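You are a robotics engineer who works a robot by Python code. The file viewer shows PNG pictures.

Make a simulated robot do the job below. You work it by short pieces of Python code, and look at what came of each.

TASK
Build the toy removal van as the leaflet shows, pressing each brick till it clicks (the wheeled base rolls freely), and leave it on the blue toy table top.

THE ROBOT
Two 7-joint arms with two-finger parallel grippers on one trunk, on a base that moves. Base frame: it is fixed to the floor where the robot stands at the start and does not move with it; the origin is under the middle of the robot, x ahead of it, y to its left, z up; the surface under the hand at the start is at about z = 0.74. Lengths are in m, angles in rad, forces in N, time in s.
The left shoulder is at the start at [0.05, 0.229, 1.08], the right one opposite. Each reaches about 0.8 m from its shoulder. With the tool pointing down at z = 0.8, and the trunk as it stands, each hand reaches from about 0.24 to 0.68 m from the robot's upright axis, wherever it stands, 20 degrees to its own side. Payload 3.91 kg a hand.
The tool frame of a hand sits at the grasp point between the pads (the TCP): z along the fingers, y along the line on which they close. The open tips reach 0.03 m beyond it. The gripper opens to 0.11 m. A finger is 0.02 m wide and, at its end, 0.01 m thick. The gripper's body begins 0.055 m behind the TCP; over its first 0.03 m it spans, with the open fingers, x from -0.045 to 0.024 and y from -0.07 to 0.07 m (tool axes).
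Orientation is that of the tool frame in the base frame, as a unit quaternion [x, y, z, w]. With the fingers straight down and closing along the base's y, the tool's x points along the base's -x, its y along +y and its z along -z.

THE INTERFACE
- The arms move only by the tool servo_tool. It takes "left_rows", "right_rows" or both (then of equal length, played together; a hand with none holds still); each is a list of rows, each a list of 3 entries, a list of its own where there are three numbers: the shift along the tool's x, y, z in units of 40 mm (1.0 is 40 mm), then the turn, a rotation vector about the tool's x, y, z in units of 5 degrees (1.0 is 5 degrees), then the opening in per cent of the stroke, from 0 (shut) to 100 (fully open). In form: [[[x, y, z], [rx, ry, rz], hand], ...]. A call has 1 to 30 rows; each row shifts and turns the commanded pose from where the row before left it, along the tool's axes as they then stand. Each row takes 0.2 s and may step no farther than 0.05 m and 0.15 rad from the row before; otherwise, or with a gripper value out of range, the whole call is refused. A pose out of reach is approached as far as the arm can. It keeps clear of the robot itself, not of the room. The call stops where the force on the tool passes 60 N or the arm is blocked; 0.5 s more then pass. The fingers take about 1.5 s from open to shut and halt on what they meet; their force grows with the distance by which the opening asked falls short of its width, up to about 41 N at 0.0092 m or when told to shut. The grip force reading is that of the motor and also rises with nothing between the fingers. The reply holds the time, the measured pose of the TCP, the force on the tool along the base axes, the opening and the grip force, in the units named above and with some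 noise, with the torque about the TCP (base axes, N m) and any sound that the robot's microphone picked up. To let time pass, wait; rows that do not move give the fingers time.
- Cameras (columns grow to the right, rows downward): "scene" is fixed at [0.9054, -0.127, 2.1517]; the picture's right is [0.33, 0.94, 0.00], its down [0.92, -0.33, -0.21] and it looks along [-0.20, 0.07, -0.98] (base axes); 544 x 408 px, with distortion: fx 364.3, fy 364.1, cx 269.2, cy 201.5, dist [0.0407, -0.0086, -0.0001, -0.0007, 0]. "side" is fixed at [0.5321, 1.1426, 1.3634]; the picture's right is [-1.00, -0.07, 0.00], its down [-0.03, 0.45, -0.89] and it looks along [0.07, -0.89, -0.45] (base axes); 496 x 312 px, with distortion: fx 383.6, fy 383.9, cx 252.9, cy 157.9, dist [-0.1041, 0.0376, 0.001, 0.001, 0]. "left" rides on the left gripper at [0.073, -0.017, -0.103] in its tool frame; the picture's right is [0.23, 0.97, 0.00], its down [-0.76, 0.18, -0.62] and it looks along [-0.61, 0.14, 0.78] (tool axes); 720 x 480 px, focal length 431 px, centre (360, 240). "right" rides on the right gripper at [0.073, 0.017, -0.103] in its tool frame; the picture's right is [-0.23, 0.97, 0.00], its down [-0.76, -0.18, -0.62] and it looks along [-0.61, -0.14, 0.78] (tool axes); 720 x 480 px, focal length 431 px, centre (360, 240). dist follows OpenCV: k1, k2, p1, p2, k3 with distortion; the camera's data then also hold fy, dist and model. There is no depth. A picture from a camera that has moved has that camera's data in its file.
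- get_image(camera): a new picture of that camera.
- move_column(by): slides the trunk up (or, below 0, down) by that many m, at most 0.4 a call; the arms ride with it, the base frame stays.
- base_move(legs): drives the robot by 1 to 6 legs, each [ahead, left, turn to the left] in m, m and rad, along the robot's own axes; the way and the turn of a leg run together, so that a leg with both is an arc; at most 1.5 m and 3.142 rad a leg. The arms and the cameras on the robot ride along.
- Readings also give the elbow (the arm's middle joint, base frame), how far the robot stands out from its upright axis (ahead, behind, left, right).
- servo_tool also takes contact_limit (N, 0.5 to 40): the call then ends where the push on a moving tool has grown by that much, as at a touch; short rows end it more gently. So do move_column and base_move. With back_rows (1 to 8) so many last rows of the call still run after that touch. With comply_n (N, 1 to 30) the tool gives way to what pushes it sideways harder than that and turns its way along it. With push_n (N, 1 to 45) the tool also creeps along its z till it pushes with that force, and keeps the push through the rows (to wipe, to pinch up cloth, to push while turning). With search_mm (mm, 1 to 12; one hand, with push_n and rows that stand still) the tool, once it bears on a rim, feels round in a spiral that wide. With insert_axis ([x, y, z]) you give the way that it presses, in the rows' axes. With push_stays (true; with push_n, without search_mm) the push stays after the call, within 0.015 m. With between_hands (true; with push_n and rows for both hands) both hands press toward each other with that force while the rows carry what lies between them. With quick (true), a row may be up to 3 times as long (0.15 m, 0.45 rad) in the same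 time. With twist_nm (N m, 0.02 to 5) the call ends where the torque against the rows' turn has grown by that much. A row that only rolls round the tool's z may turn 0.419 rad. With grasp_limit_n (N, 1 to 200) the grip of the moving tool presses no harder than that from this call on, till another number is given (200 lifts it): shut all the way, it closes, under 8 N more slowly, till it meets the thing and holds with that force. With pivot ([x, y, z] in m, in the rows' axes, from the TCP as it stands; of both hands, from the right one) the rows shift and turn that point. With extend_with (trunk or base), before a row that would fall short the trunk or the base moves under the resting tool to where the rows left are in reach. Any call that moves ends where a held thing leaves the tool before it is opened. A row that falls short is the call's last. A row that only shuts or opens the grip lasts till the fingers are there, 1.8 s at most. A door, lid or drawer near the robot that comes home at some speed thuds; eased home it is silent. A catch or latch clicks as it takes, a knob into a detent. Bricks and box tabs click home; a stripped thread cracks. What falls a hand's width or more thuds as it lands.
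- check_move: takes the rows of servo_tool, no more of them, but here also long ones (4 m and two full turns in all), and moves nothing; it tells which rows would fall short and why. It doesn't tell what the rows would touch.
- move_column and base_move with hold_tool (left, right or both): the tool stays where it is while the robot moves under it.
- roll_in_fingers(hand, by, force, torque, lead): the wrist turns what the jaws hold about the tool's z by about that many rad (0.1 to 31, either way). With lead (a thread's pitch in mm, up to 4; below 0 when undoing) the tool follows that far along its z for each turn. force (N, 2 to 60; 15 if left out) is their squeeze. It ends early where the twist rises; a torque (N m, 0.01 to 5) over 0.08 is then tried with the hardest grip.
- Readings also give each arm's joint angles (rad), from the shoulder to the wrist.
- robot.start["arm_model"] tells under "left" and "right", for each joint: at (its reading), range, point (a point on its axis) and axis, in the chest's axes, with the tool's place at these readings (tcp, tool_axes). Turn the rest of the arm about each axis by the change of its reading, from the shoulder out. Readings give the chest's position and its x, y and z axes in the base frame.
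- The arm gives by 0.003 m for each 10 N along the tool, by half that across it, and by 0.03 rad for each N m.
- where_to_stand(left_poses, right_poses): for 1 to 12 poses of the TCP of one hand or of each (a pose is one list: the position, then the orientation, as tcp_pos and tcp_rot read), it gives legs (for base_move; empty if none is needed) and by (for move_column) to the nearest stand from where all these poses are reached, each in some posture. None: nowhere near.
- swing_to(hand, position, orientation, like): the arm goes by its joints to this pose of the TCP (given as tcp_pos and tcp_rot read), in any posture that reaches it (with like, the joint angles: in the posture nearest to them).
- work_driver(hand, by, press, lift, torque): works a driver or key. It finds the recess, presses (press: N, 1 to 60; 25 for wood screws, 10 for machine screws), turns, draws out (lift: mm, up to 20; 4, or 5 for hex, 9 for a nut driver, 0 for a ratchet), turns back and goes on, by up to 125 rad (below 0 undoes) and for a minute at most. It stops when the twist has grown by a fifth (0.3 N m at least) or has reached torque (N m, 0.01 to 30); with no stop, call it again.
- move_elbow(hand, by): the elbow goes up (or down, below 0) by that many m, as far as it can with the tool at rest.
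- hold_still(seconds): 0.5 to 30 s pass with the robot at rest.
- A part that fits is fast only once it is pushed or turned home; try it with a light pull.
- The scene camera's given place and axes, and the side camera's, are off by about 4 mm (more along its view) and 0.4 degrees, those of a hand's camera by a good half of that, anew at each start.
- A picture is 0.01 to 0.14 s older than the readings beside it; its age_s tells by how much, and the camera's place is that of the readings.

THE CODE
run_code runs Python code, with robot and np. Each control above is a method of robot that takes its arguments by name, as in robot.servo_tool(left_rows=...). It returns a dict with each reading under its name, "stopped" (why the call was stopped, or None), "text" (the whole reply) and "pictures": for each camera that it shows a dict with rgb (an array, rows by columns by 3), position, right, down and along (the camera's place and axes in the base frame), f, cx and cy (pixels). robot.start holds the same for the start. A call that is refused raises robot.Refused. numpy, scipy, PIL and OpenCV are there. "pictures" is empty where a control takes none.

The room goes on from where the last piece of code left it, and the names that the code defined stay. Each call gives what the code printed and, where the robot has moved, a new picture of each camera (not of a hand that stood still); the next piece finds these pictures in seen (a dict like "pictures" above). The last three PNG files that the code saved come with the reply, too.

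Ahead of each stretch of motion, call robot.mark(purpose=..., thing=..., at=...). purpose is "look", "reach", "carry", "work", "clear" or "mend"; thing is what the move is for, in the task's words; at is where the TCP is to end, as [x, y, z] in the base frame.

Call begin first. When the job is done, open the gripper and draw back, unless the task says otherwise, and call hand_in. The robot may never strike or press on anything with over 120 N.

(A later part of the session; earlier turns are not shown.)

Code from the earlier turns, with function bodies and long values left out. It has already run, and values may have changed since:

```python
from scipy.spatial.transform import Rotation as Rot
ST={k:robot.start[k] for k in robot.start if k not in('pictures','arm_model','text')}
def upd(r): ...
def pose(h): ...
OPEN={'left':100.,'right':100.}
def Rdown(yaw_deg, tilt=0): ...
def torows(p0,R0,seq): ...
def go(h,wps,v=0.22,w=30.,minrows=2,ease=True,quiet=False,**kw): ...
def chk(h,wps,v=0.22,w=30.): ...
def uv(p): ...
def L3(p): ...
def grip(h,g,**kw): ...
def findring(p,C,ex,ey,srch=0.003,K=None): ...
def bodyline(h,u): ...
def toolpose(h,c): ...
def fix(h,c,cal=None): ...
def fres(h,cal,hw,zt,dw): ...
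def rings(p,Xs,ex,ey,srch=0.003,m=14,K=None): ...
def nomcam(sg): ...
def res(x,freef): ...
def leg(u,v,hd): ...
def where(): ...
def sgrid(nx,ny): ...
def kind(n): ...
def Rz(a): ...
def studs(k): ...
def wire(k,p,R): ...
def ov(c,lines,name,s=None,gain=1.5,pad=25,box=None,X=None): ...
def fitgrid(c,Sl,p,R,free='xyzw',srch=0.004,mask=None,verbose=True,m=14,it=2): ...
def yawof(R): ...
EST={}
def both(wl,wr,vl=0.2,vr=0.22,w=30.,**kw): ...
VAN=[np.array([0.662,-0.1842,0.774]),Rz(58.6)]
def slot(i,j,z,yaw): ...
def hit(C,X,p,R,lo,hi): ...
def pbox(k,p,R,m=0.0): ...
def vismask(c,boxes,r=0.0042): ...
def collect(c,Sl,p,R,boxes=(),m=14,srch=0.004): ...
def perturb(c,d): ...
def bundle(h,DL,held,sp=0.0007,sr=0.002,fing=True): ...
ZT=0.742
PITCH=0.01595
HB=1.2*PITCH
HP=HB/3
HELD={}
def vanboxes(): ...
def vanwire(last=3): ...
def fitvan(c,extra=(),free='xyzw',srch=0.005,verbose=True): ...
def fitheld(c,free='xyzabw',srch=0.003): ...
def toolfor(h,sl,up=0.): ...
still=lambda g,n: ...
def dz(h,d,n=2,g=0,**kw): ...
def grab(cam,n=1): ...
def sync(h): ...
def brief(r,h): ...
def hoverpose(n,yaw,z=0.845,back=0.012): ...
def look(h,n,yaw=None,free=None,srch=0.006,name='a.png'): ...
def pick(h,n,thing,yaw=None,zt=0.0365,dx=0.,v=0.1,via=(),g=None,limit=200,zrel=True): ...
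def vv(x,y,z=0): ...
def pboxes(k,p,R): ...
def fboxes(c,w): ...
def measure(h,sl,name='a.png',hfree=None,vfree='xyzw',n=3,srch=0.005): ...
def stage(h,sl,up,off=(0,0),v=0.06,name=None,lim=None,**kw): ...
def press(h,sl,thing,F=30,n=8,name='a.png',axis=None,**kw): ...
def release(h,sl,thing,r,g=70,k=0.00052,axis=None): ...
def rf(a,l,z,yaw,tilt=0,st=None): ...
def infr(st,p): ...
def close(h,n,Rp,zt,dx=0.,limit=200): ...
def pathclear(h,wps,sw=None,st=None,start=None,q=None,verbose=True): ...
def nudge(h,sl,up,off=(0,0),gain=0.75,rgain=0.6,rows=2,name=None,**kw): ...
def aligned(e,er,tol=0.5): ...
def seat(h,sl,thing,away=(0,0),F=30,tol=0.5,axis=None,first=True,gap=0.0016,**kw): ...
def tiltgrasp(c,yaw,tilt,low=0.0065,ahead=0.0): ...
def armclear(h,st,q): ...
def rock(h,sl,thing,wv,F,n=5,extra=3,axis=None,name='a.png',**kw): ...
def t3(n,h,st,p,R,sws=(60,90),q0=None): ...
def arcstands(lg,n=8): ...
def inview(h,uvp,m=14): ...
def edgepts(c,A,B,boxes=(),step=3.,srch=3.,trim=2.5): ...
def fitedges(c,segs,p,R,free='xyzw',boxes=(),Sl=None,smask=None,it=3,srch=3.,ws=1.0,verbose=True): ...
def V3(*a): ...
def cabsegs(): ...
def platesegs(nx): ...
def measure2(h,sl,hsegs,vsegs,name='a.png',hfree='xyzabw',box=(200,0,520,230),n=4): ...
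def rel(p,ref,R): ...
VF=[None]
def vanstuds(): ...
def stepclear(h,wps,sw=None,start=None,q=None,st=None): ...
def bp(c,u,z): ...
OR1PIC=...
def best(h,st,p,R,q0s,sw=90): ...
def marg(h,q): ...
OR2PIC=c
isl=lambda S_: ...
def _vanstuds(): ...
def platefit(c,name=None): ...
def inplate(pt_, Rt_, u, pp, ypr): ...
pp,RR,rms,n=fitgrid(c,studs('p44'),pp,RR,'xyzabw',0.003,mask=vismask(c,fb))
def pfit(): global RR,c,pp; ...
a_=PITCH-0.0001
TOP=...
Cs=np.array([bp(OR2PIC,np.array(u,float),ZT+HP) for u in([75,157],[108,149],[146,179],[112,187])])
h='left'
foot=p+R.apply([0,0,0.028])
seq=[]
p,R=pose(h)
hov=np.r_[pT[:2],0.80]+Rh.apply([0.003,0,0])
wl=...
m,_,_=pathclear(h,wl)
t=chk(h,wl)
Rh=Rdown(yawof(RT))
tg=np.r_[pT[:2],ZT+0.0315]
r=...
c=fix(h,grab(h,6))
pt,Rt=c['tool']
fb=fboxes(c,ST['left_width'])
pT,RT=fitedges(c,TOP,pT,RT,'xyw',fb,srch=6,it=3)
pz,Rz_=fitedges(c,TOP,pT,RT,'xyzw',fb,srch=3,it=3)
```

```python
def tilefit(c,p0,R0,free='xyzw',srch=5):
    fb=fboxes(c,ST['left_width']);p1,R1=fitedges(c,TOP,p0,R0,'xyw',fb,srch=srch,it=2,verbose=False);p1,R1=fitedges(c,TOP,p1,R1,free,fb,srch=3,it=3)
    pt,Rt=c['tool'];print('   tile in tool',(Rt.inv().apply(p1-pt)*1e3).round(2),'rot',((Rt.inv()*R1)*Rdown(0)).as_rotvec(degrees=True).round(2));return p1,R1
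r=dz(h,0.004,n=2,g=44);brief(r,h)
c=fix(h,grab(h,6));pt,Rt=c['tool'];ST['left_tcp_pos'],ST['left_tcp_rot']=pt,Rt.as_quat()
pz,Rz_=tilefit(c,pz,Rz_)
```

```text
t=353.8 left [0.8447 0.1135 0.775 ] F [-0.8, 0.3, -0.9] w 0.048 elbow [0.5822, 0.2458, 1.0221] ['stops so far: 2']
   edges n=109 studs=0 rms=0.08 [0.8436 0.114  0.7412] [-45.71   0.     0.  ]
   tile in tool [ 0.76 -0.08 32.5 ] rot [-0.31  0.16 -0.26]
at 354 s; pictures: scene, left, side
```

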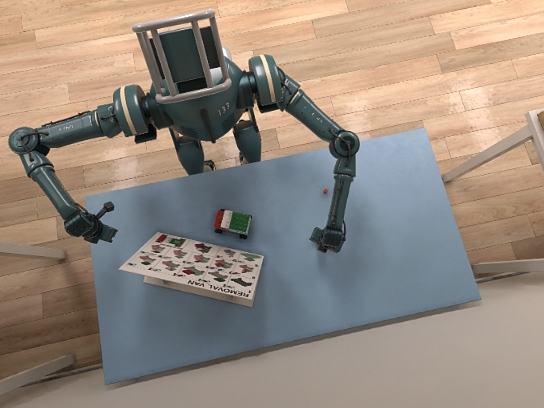

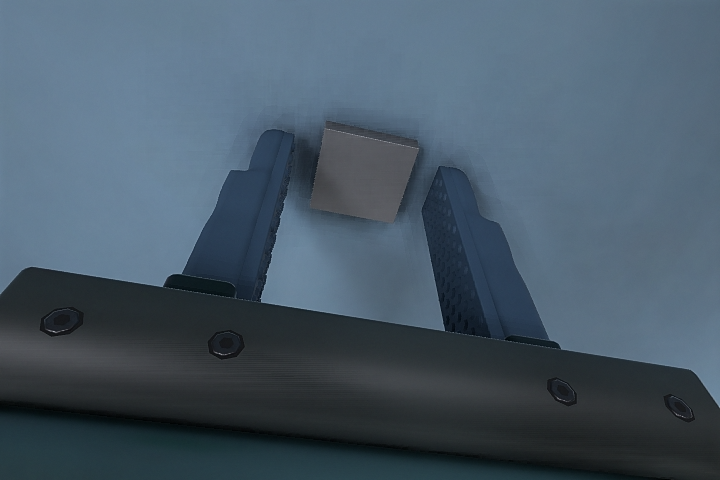

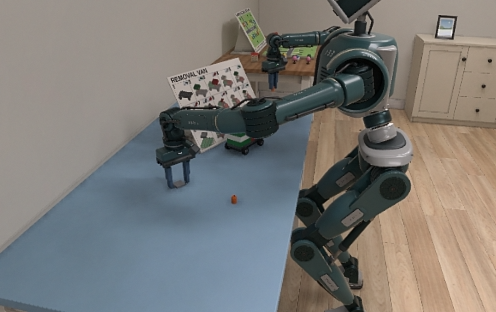

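```python
pre=(Rt.inv().apply(pz-pt),Rt.inv()*Rz_)
r=grip(h,0,grasp_limit_n=30);brief(r,h);print(r['left_grip_force'])
c=fix(h,grab(h,6));pt,Rt=c['tool'];ST['left_tcp_pos'],ST['left_tcp_rot']=pt,Rt.as_quat()
BOT=[(np.array([-a_,-a_,0]),np.array([-a_,a_,0]))]
p0=pt+Rt.apply(pre[0]);R0=Rt*pre[1]
pq,Rq=tilefit(c,p0,R0,'xyw',srch=3)
ov(c,wire('tile',pq,Rq),'a.png',pad=45,s=6)
```

```text
t=354.7 left [0.8447 0.1136 0.7752] F [-0.7, 0.9, 0.3] w 0.0308 elbow [0.5822, 0.2458, 1.0221] ['stops so far: 2']
26.9
   edges n=95 studs=0 rms=0.18 [0.8437 0.1139 0.7413] [-46.05  -0.01   0.01]
   tile in tool [ 0.45 -0.19 32.5 ] rot [-0.31  0.16  0.08]
at 355 s; pictures: scene, left, side, a.png
```

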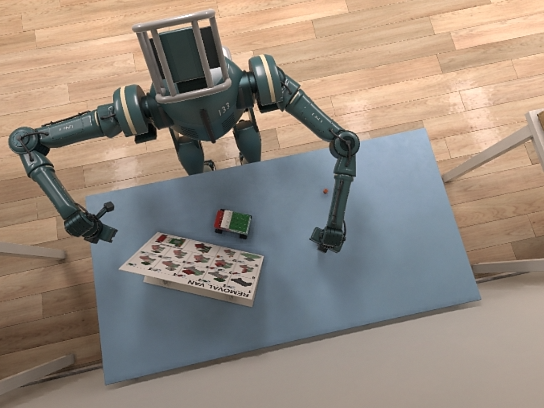

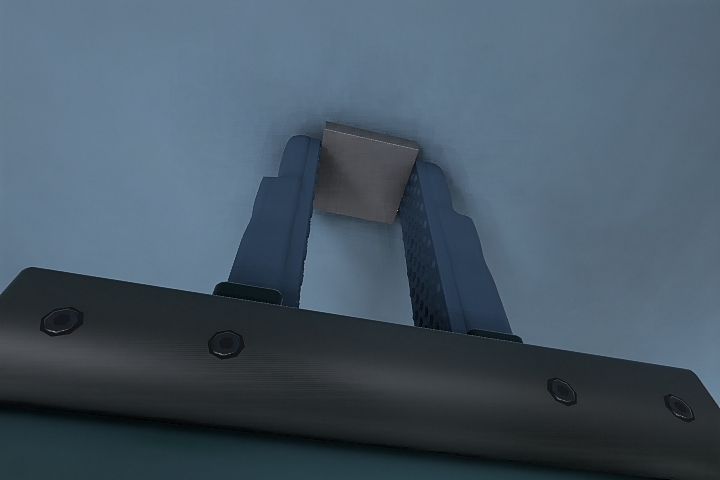

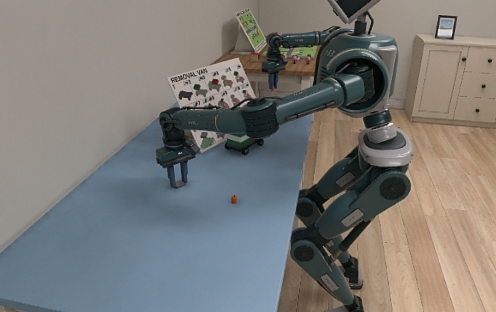

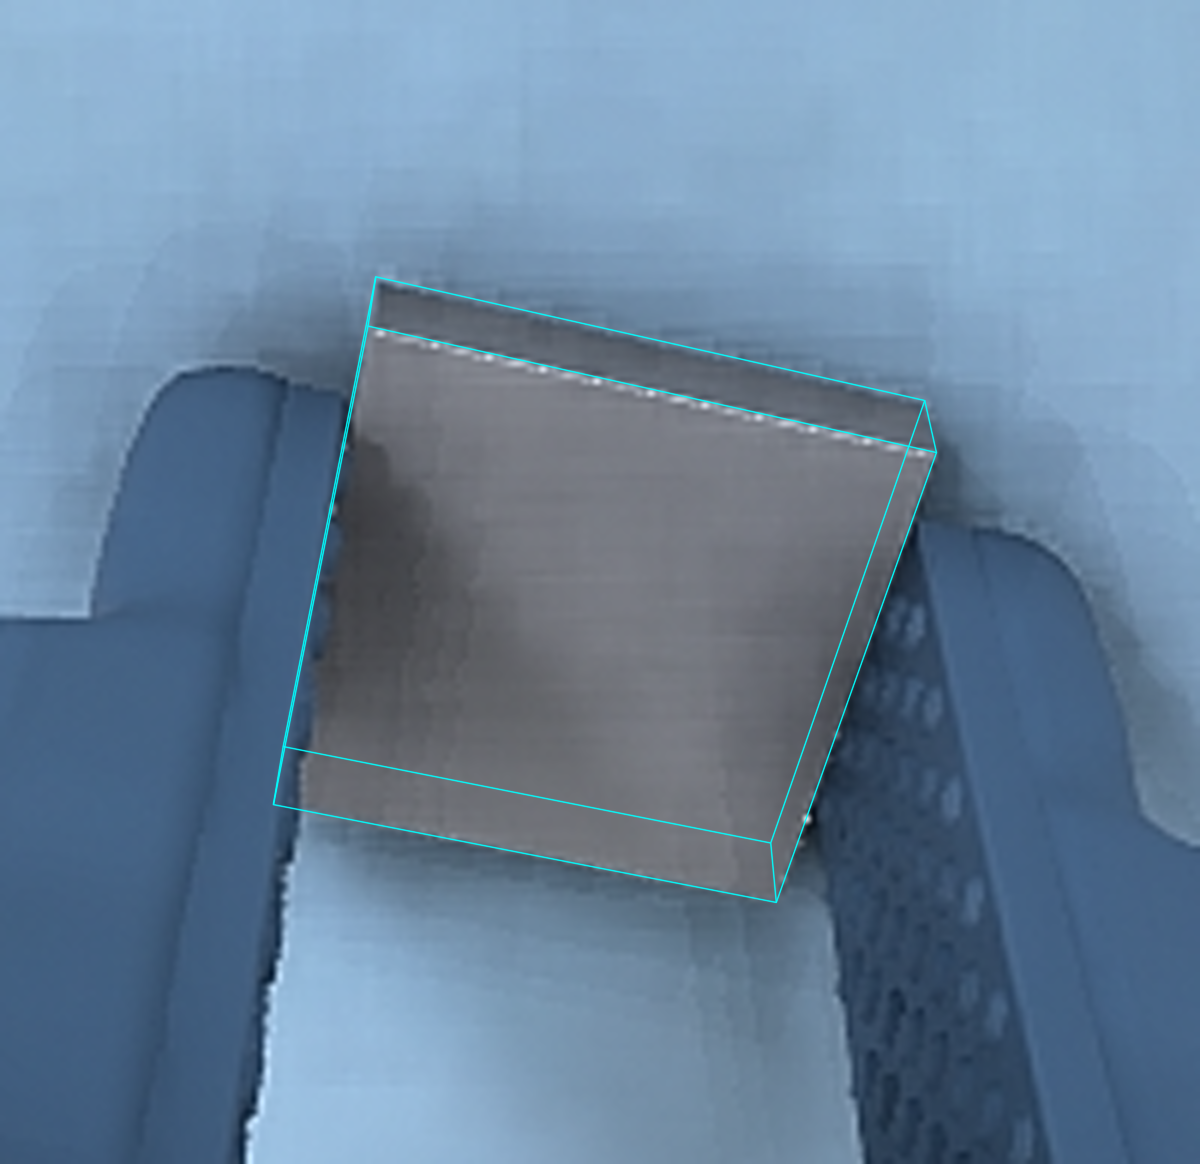

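```python
HELD[h]=('tile',Rt.inv().apply(pq-pt)+[0.00022,-0.00003,-0.0004],Rt.inv()*Rq)
sl=(2,0,4*HB+HP,-90)
tp_,tR=toolfor(h,sl,0.014);p,R=pose(h)
robot.mark(purpose='carry',thing='grey tile',at=L3(toolfor(h,sl)[0]))
wl=[(p+[-0.003,-0.003,0.04],R,0),(np.array([0.79,0.045,0.885]),Rdown(-41),0),(tp_+[0.022,0.04,0.018],Rdown(-34),0),(tp_,tR,0)]
m,_,_=pathclear(h,wl);t=chk(h,wl);print(t)
r=go(h,[(p+[0,0,0.012],R,0)],v=0.05,quiet=True);brief(r,h)
def tilecheck(name='a.png'):
    c=fix(h,grab(h,4));pt,Rt=c['tool'];ST['left_tcp_pos'],ST['left_tcp_rot']=pt,Rt.as_quat()
    k,hp,hR=HELD[h];hp=hp-[0.00022,-0.00003,-0.0004]
    pq,Rq=tilefit(c,pt+Rt.apply(hp),Rt*hR,'xyw',srch=3)
    if name: ov(c,wire('tile',pq,Rq),name,pad=45,s=6)
    return (Rt.inv().apply(pq-pt)-hp)*1e3
d=tilecheck();print(d)
if np.abs(d).max()<0.3 and r['left_width']>0.029 and 'every row' in t and m.min()>0.04:
    r=go(h,wl,v=0.12,w=28,quiet=True);brief(r,h)
    d=tilecheck('b.png');print(d)
    VF[0]=lambda S_:~isl(S_)
    e,er=measure(h,sl,'a.png',srch=0.006)
```

```text
leaflet clearance (upper,fore,wrist,hand) [0.381 0.205 0.149 0.134] ik err 0.0000 sw 88 
   qmin [ 1.4   0.3  -1.61  1.18  1.5  -1.6  -0.25] qmax [ 1.66  0.75 -1.57  1.7   1.66 -1.41  0.9 ]
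every row is in reach
 t=355.7 left [0.8463 0.1126 0.7858] F [-0.4, -0.4, 0.5] w 0.0307 elbow [0.5824, 0.2503, 1.0257] ['stops so far: 2']
   edges n=91 studs=0 rms=0.30 [0.8441 0.1133 0.7533] [-45.88  -0.13   0.04]
   tile in tool [ 0.3  -0.22 32.5 ] rot [-0.31  0.16 -0.2 ]
[-0.1487 -0.0328  0.0006]
 t=359.7 left [ 0.6808 -0.1639  0.9024] F [-0.3, -0.1, -0.1] w 0.0307 elbow [0.6279, 0.1353, 1.0773] ['stops so far: 2']
   edges n=88 studs=0 rms=0.22 [ 0.6792 -0.1633  0.8691] [-32.09  -0.18   0.28]
   tile in tool [ 0.43 -0.13 32.5 ] rot [-0.31  0.16 -0.17]
[-0.0228  0.0575 -0.0003]
   fit n=6 rms=0.07 [ 0.6601 -0.1851  0.7741] ypr [57.77  0.    0.  ]
   OFFSET mm (rear,near,up) [-3.36 -4.33 12.52] deg [-0.18 -0.28 -0.11]
at 360 s; pictures: scene, left, side, b.png, a.png
```

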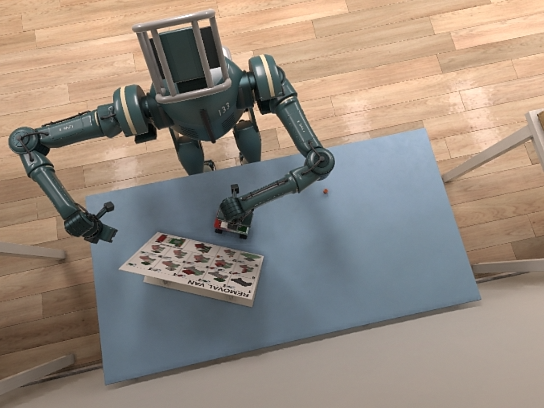

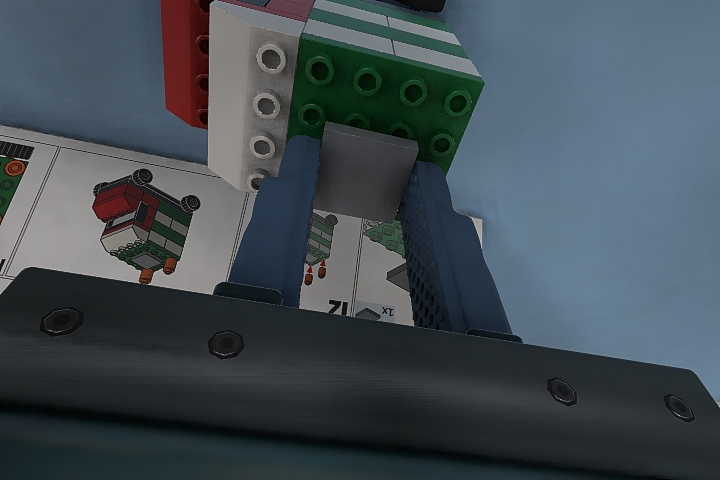

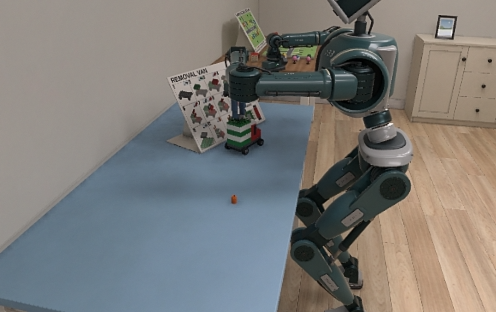

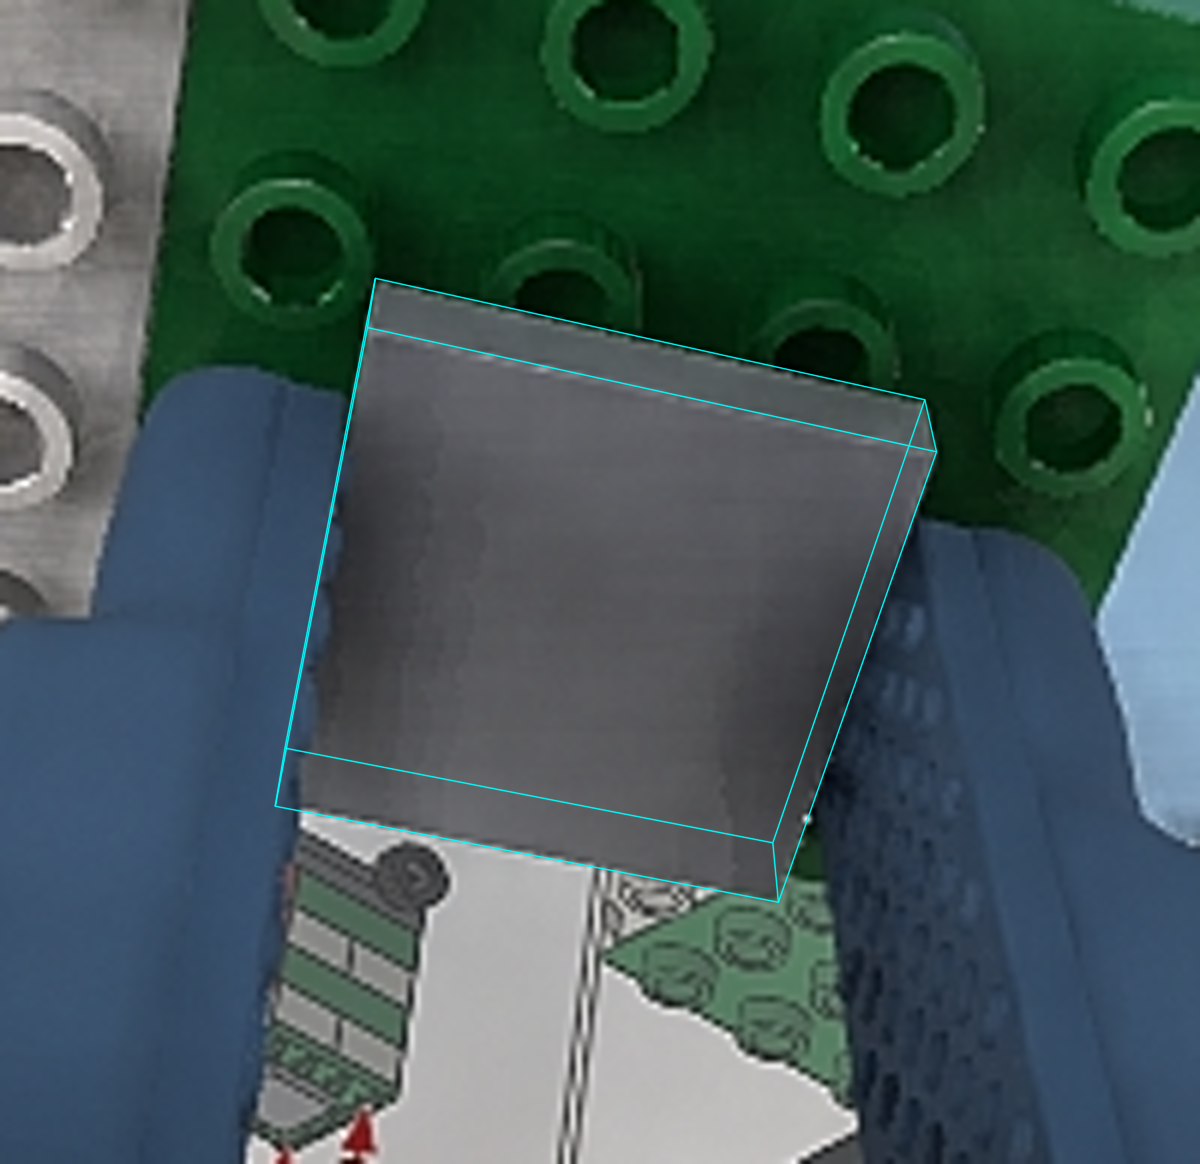

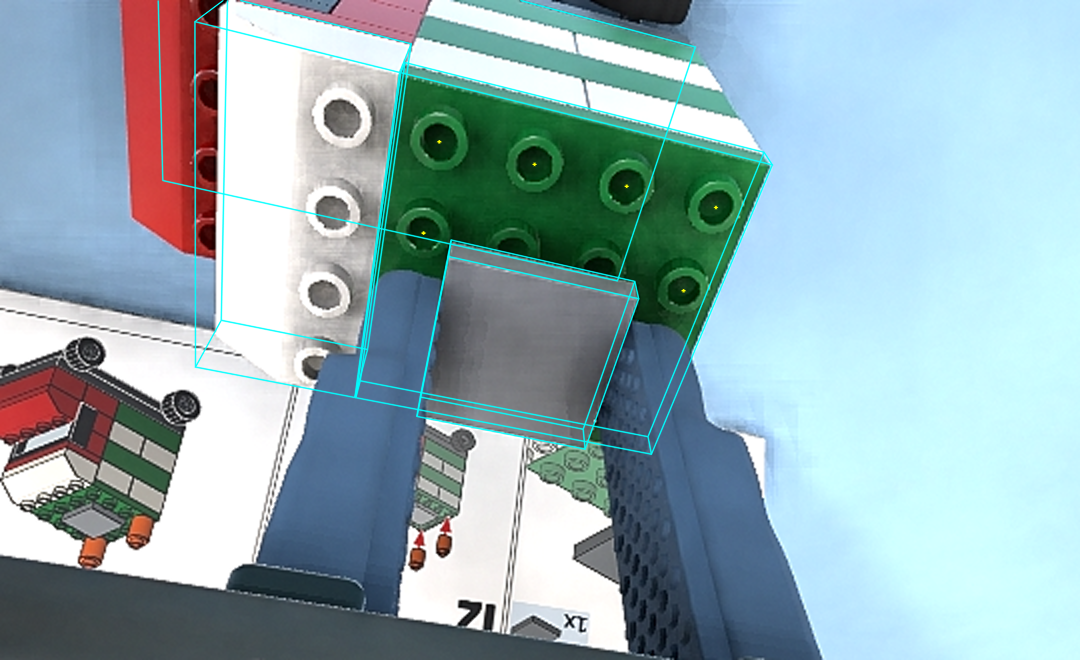

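```python
e,er,r=nudge(h,sl,0.0056,(0,0),gain=0.9,rgain=0.9,rows=3)
e,er,r=nudge(h,sl,0.0043,(0,0),gain=0.75,rgain=0.7,name='a.png')
if np.hypot(e[0],e[1])<0.4 or e[2]<3.3: e,er,r=press(h,sl,'grey tile',18)
```

```text
t=360.6 left [ 0.68   -0.1582  0.8969] F [-0.8, -1.1, -0.5] w 0.0307 elbow [0.6291, 0.138, 1.0706] ['stops so far: 2']
   fit n=4 rms=0.05 [ 0.6597 -0.1848  0.7756] ypr [57.78  0.    0.  ]
   OFFSET mm (rear,near,up) [-0.41 -0.68  6.36] deg [ 0.27 -0.17 -0.08]
 t=361.4 left [ 0.68   -0.1569  0.8953] F [-0.7, 1.3, 0.3] w 0.0307 elbow [0.6298, 0.1409, 1.0695] ['stops so far: 2']
   fit n=4 rms=0.05 [ 0.6606 -0.1854  0.7753] ypr [57.78  0.    0.  ]
   OFFSET mm (rear,near,up) [ 0.76 -0.36  4.21] deg [ 0.23 -0.12 -0.1 ]
at 361 s; pictures: scene, left, side, a.png
```

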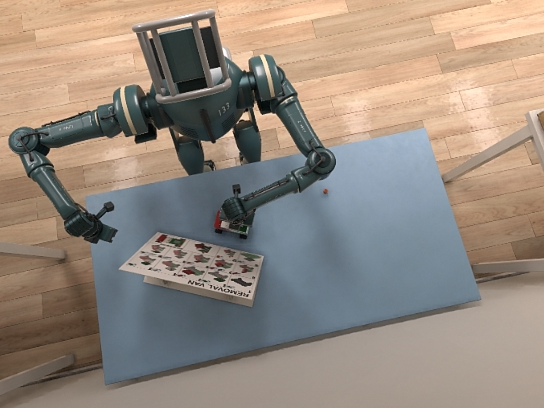

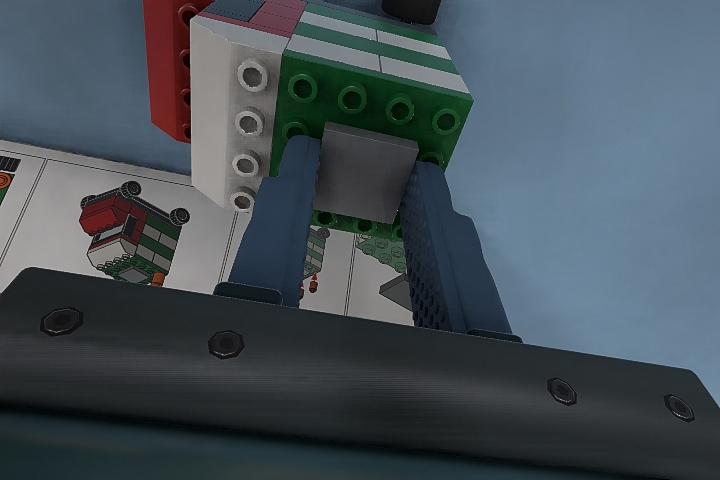

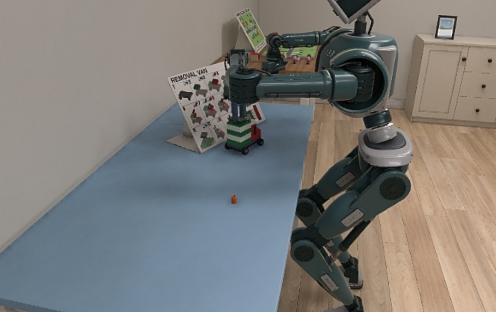

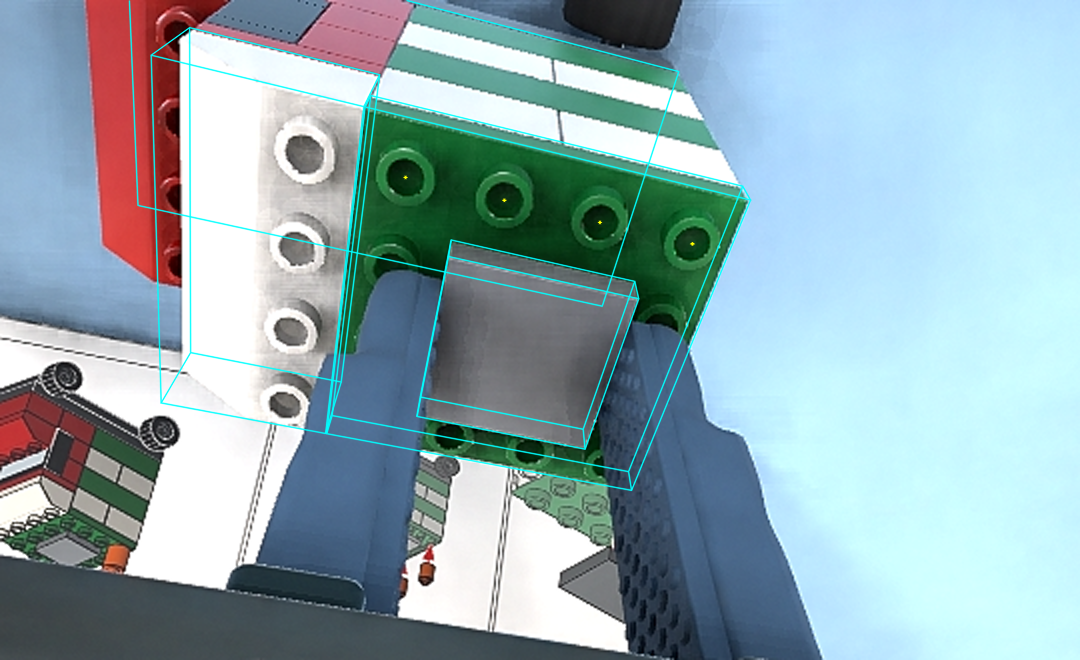

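```python
e,er,r=nudge(h,sl,0.0039,(0,0),gain=0.9,rgain=0.7,name='a.png')
if np.hypot(e[0],e[1])<0.42 or e[2]<3.3: e,er,r=press(h,sl,'grey tile',18)
```

```text
t=362.1 left [ 0.6783 -0.1584  0.8935] F [0.3, -0.1, 0.1] w 0.0307 elbow [0.6288, 0.1412, 1.0734] ['stops so far: 2']
   fit n=6 rms=0.07 [ 0.6609 -0.1845  0.7759] ypr [57.72  0.    0.  ]
   OFFSET mm (rear,near,up) [-0.14  0.38  4.27] deg [ 0.24 -0.23 -0.  ]
at 362 s; pictures: scene, side, a.png
```

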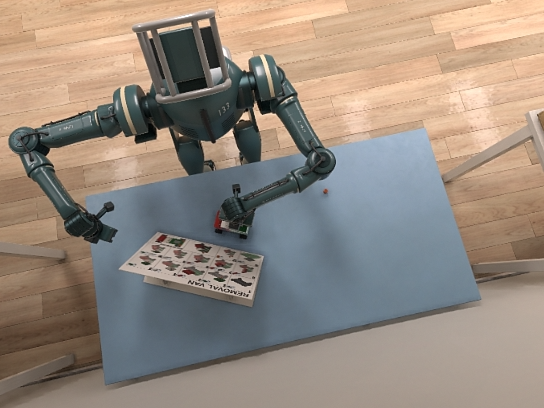

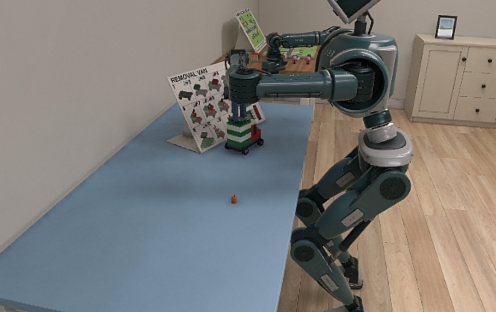

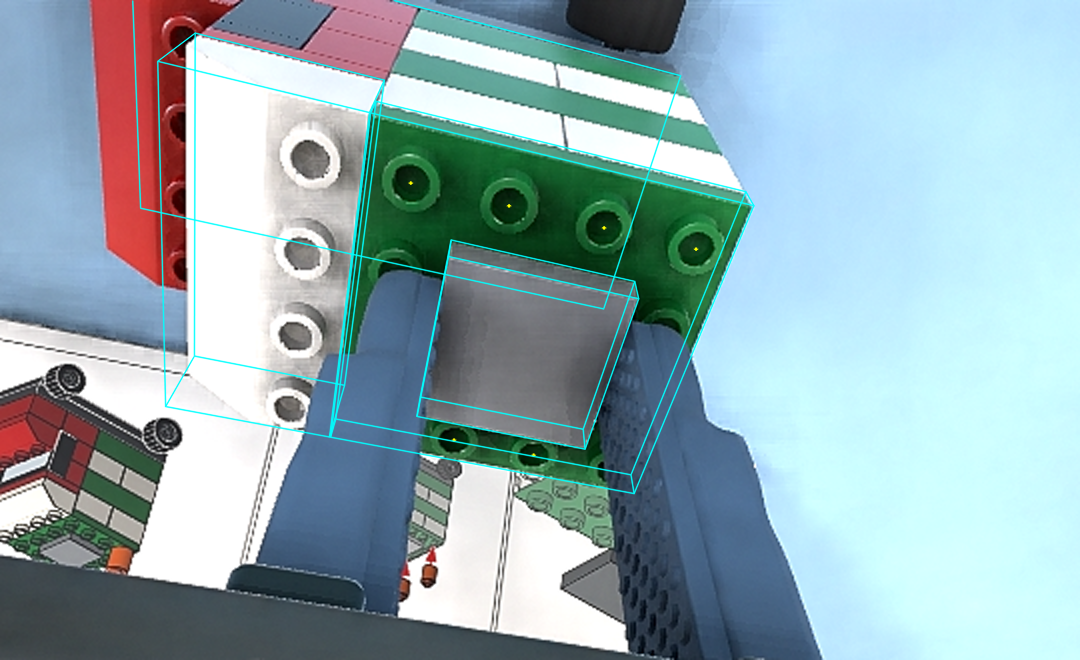

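```python
e,er,r=nudge(h,sl,0.003,(0,0),gain=0.7,rgain=0.5,name='a.png')
if np.hypot(e[0],e[1])<0.45 or e[2]<3.45: e,er,r=press(h,sl,'grey tile',18)
```

```text
t=362.8 left [ 0.6805 -0.1588  0.8926] F [-0.6, 0.3, 0.3] w 0.0307 elbow [0.6303, 0.1389, 1.0702] ['stops so far: 2']
   fit n=5 rms=0.05 [ 0.6601 -0.1854  0.7751] ypr [57.71  0.    0.  ]
   OFFSET mm (rear,near,up) [-0.04 -0.73  3.12] deg [-0.06  0.06  0.18]
 t=364.7 left [ 0.6792 -0.1584  0.8904] F [-2.0, 1.3, 18.3] w 0.0307 elbow [0.6279, 0.1389, 1.0695] ['stops so far: 2']
   torque [0.16, 0.08, -0.03]
   fit n=6 rms=0.05 [ 0.6599 -0.186   0.7755] ypr [57.86  0.    0.  ]
   OFFSET mm (rear,near,up) [ 0.03 -0.39 -0.45] deg [-0.29 -0.23  0.03]
at 365 s; pictures: scene, left, side, a.png
```

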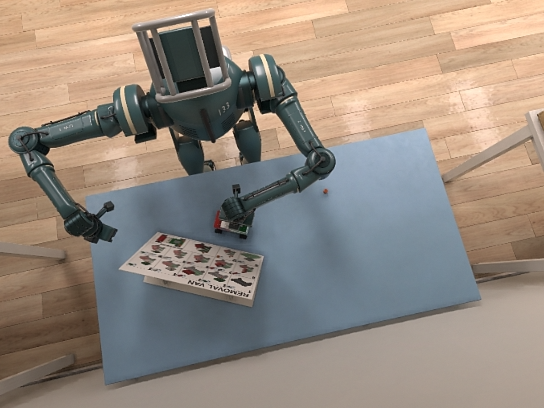

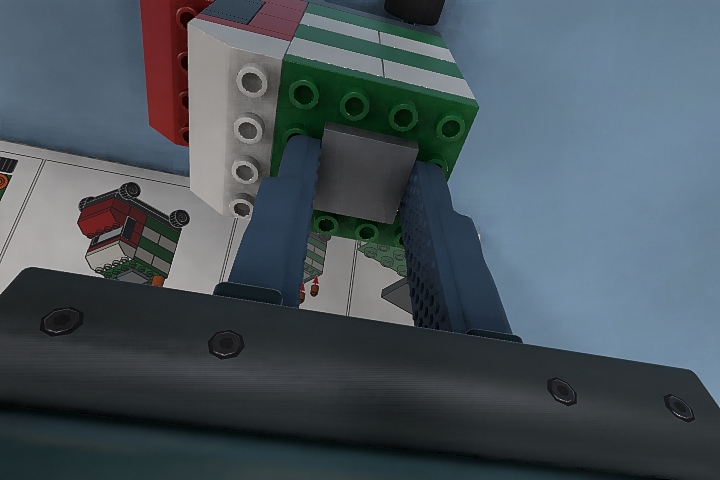

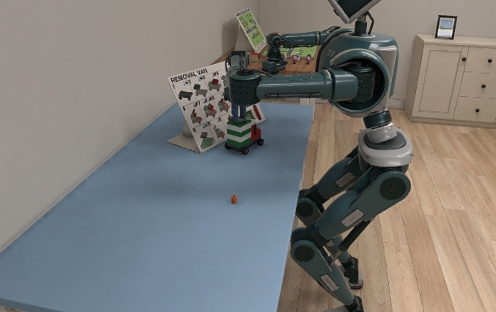

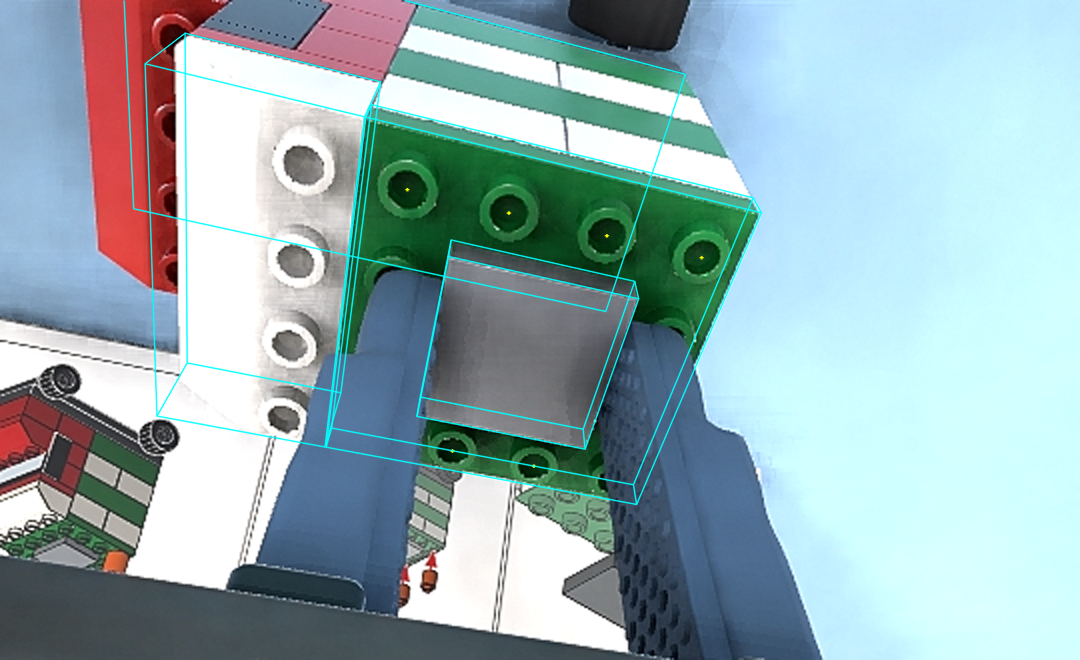

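```python
p,R=release(h,sl,'grey tile',r,g=35,k=0.00045)
VF[0]=lambda S_:~isl(S_)
robot.mark(purpose='work',thing='grey tile',at=L3(p+[0,0,0.003]))
up=[[L3(R.inv().apply([0,0,0.003])/0.04),[0,0,0],35.]]*2+[[[0,0,0],[0,0,0],9.]]
r=upd(robot.servo_tool(left_rows=up));OPEN[h]=9;brief(r,h)
c=fix(h,grab(h,3));pt,Rt=c['tool'];fitvan(c,fboxes(c,ST['left_width']))
print('tcp over roof',(VAN[1].inv().apply(pt-slot(*sl)[0])*1e3).round(2))
if r['left_width']<0.015 and r['left_grip_force']<8:
    r=upd(robot.servo_tool(left_rows=still(9,8),push_n=22));brief(r,h);print(VAN[1].inv().apply(r['left_torque']).round(2))
    c=fix(h,grab(h,3));pt,Rt=c['tool'];fitvan(c,fboxes(c,ST['left_width']))
    print('tcp over roof',(VAN[1].inv().apply(pt-slot(*sl)[0])*1e3).round(2))
```

```text
t=365.5 left [ 0.6793 -0.1584  0.8904] F [-0.3, -0.5, 1.1] w 0.0307 elbow [0.6267, 0.1389, 1.0671] ['stops so far: 2']
 t=366.1 left [ 0.6792 -0.1585  0.8904] F [0.5, 0.2, 2.6] w 0.0391 elbow [0.6267, 0.1389, 1.0671] ['stops so far: 2']
 t=367.9 left [ 0.6797 -0.1592  0.8948] F [0.1, 0.7, -0.9] w 0.0093 elbow [0.6281, 0.1409, 1.071] ['stops so far: 2']
   fit n=6 rms=0.07 [ 0.6606 -0.1852  0.7754] ypr [57.98  0.    0.  ]
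tcp over roof [-0.21 -0.99 36.49]
 t=369.7 left [ 0.6781 -0.1579  0.892 ] F [-1.5, 0.6, 20.7] w 0.0093 elbow [0.6278, 0.1413, 1.0678] ['heard: click', 'stops so far: 2']
[0.14 0.   0.01]
   fit n=6 rms=0.08 [ 0.6608 -0.1853  0.7752] ypr [57.87  0.    0.  ]
tcp over roof [-0.17 -0.82 33.42]
at 370 s; pictures: scene, left, side
```

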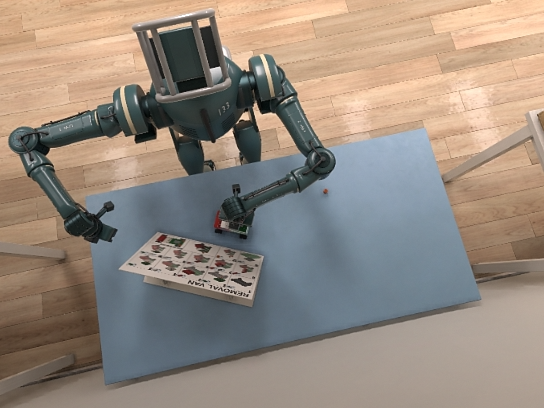

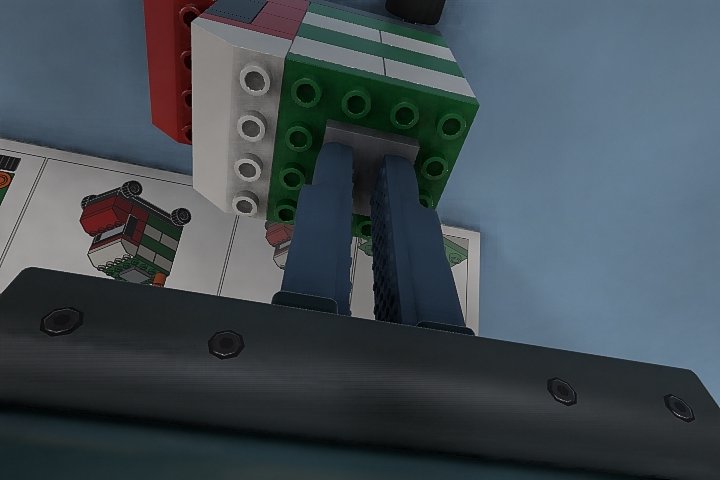

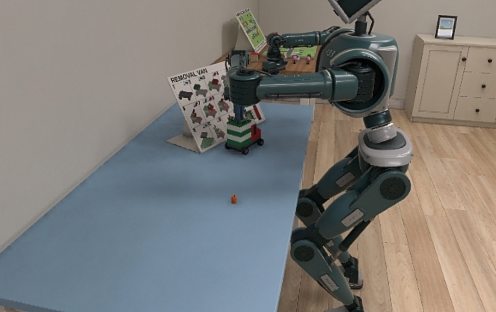

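```python
ST['left_tcp_pos'],ST['left_tcp_rot']=pt,Rt.as_quat()
sync('right');cR=fix('right',grab('right',4));print(HELD['right'][1]);fitheld(cR,'xy',0.003)
print(yawof(pose('right')[1]*HELD['right'][2]), pose('right')[0])
for j in(1.5,-1.5):
    slr=(3.5,j,4*HB+HP,-90);tp_,tR=toolfor('right',slr,0.016)
    wr=[(np.array([0.555,-0.49,0.925]),Rdown(-40),0),(np.array([0.60,-0.29,0.945]),Rdown(-35),0),(tp_+[-0.015,-0.025,0.022],Rdown(-32),0),(tp_,tR,0)]
    print(j,tp_);pathclear('right',wr);print(chk('right',wr))
p,R=pose('left');ho,Ro=hoverpose('or2',-15,0.822,back=0.006)
wl=[(p+[0,0.004,0.03],R,12),(np.array([0.67,0.0,0.915]),Rdown(-26),25),(ho+[0,-0.02,0.04],Ro,30),(ho,Ro,30)]
pathclear('left',wl);print(chk('left',wl))
```

```text
[0.0011 0.0002 0.0389]
   held n=1 rms=0.00 [ 1.45  0.12 38.89] rot [-0.16  0.24  0.05]
-42.27598760649848 [ 0.5671 -0.6018  0.8803]
1.5 [ 0.6713 -0.126   0.913 ]
   leaflet clearance (upper,fore,wrist,hand) [0.132 0.127 0.087 0.042] ik err 0.0000 sw 89 
   qmin [ 1.33  0.13 -2.08  1.58 -1.56  1.58 -2.01] qmax [ 2.17  1.58 -1.32  2.28 -1.4   1.65 -1.15]
right hand would fall short: row 10, 11, 12, 13 (row 10: the arm would meet the other arm; short by 0.02 m and 0.0 rad; the last pose is in reach with the trunk moved by -0.25 m; with extend_with the robot looks for a place from which the rows are in reach)
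-1.5 [ 0.7118 -0.1515  0.913 ]
   leaflet clearance (upper,fore,wrist,hand) [0.131 0.127 0.087 0.042] ik err 0.0000 sw 89 
   qmin [ 1.33  0.16 -2.08  1.47 -1.56  1.58 -2.01] qmax [ 2.17  1.58 -1.32  2.28 -1.4   1.65 -1.18]
right hand would fall short: row 10, 11, 12, 13 (row 10: the arm would meet the other arm; short by 0.02 m and 0.0 rad; the last pose is in reach with the trunk moved by -0.25 m; with extend_with the robot looks for a place from which the rows are in reach)
   leaflet clearance (upper,fore,wrist,hand) [0.378 0.213 0.156 0.142] ik err 0.0000 sw 93 
   qmin [ 0.81  0.32 -1.49  1.72  1.39 -1.66  0.44] qmax [ 1.59  1.38 -0.94  2.11  1.62 -1.53  0.91]
every row is in reach
at 370 s; pictures: scene, side
```

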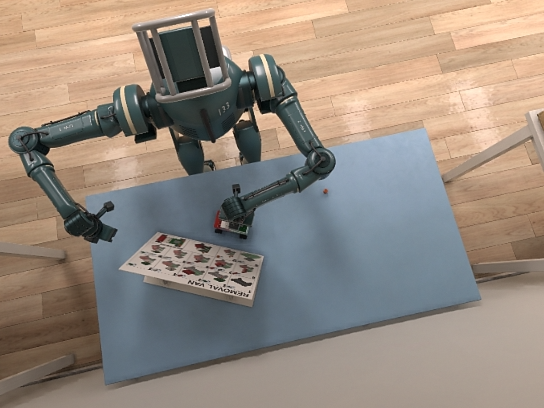

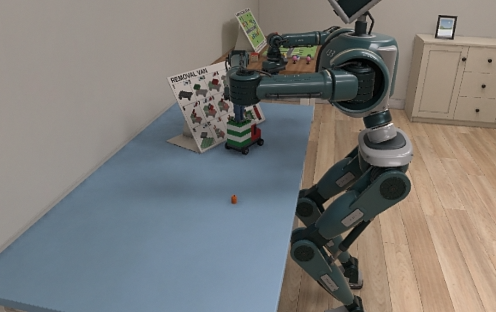

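```python
h='left';robot.mark(purpose='clear',thing='grey tile',at=L3(pose(h)[0]+[0,0,0.03]))
r=dz(h,21*0.00045+0.006,n=2,g=9);brief(r,h);sync(h)
slr=(3.5,-1.5,4*HB+HP,-90);tp_,tR=toolfor('right',slr,0.016);tp_=tp_+vv(0,0.002)
wr=[(np.array([0.552,-0.49,0.925]),Rdown(-40),0),(np.array([0.61,-0.30,0.945]),Rdown(-35),0),(tp_+[-0.018,-0.025,0.022],Rdown(-32),0),(tp_,tR,0)]
p,R=pose('left')
wl=[(p+[0,0.006,0.022],R,12),(np.array([0.67,0.0,0.915]),Rdown(-26),25),(ho+[0,-0.02,0.04],Ro,30),(ho,Ro,30)]
robot.mark(purpose='carry',thing='orange round brick',at=L3(toolfor('right',slr)[0]))
r=both(wl,wr,vl=0.19,vr=0.14,w=30,quiet=True);brief(r,'left');brief(r,'right')
print(look('left','or2',name='b.png')[2:])
hR0=HELD['right']
e,er=measure('right',slr,'a.png',srch=0.007)
```

```text
t=370.6 left [ 0.6795 -0.158   0.8959] F [0.3, 0.0, -0.5] w 0.0093 elbow [0.6287, 0.1381, 1.0716] ['stops so far: 2']
 t=374.9 left [0.6505 0.2005 0.8227] F [0.9, 0.6, -1.1] w 0.0325 elbow [0.4135, 0.3808, 1.0645] ['stops so far: 2']
 t=374.9 right [ 0.7107 -0.1506  0.9131] F [1.3, 0.1, -0.2] w 0.0142 elbow [0.5939, -0.4262, 1.0733] ['stops so far: 2']
   fit n=1 rms=0.00 [0.655  0.1987 0.742 ] ypr [0. 0. 0.]
(np.float64(1.4656566025877275e-11), 1)
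   held n=1 rms=0.00 [ 1.48  0.12 38.89] rot [-0.16  0.24  0.05]
   fit n=9 rms=0.13 [ 0.6622 -0.1854  0.7734] ypr [57.97  0.    0.  ]
   OFFSET mm (rear,near,up) [-2.64  1.09 17.34] deg [ 0.18 -0.13 -0.4 ]
at 375 s; pictures: scene, right, left, side, b.png, a.png
```

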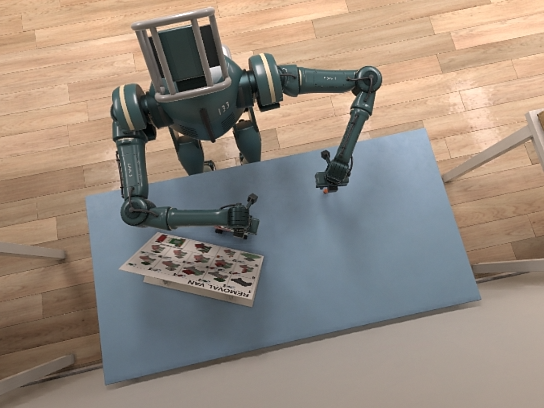

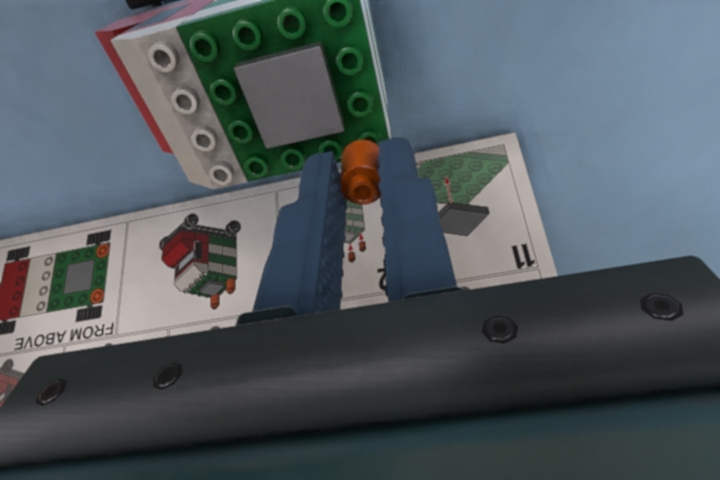

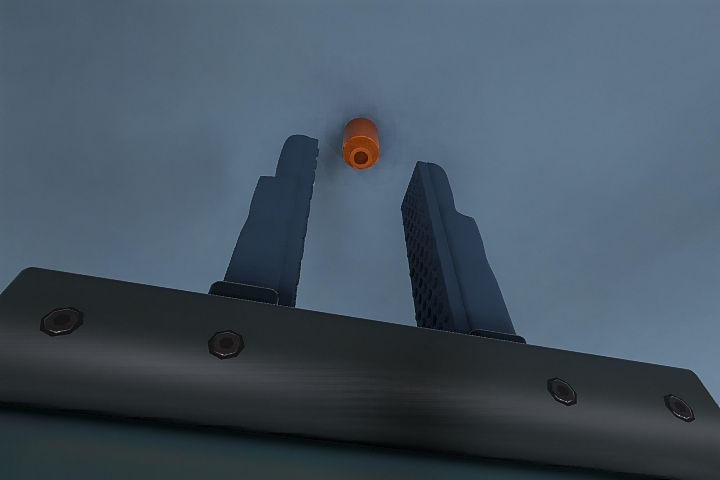

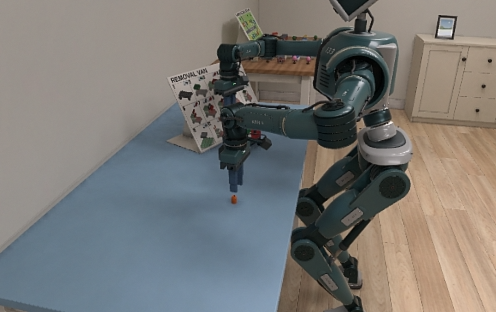

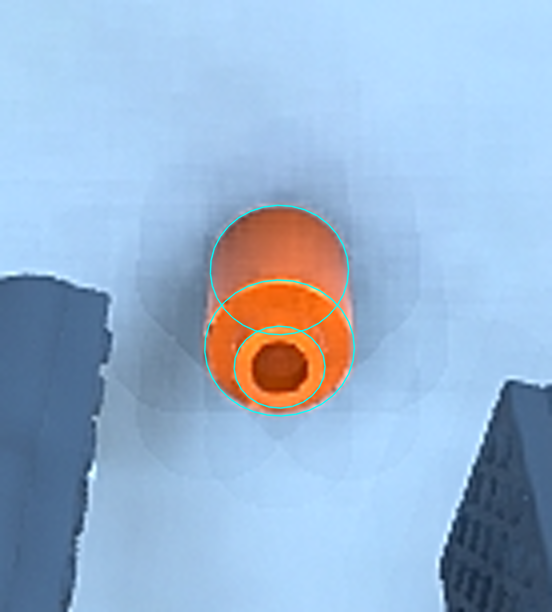

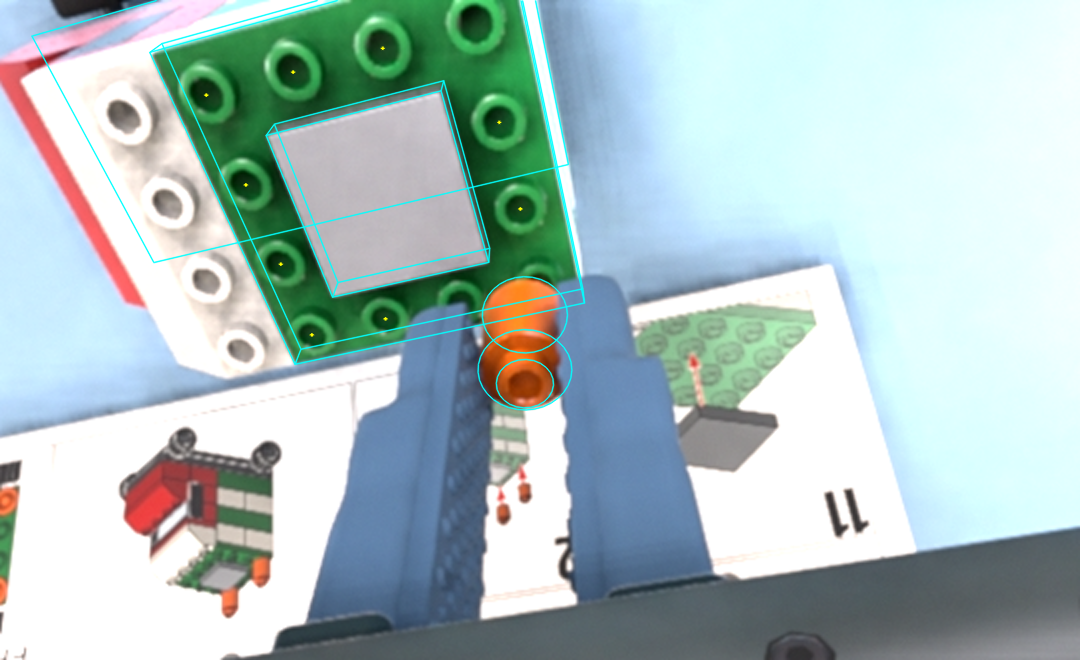

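```python
cR=fix('right',grab('right',8));pt,Rt=cR['tool'];k,hp,hR=HELD['right']
box=(325,130,395,215)
ov(cR,wire(k,pt+Rt.apply(hp),Rt*hR),'a.png',box=box,s=10,gain=1.6)
pt0,Rt0=OR1PIC['tool'];ov(OR1PIC,wire(k,pt0+Rt0.apply(hp),Rt0*hR),'b.png',box=box,s=10,gain=1.9)
for nm,cc in(('pick',OR1PIC),('now',cR)):
    im=cc['rgb'][130:215,358:363].mean(1);o=im[:,0]-im[:,2]
    print(nm,np.round(o[6:16]),np.round(o[68:79]))
```

```text
pick [-20. -19. -15.  -3.  18.  41.  58.  65.  67.  67.] [ 48.  49.  50.  49.  46.  35.  18.   0. -11. -16. -18.]
now [ -9.  -4.  13.  43.  80. 111. 127. 132. 131. 130.] [64. 59. 59. 64. 64. 54. 34. 14.  4.  2.  4.]
at 375 s; pictures: a.png, b.png
```

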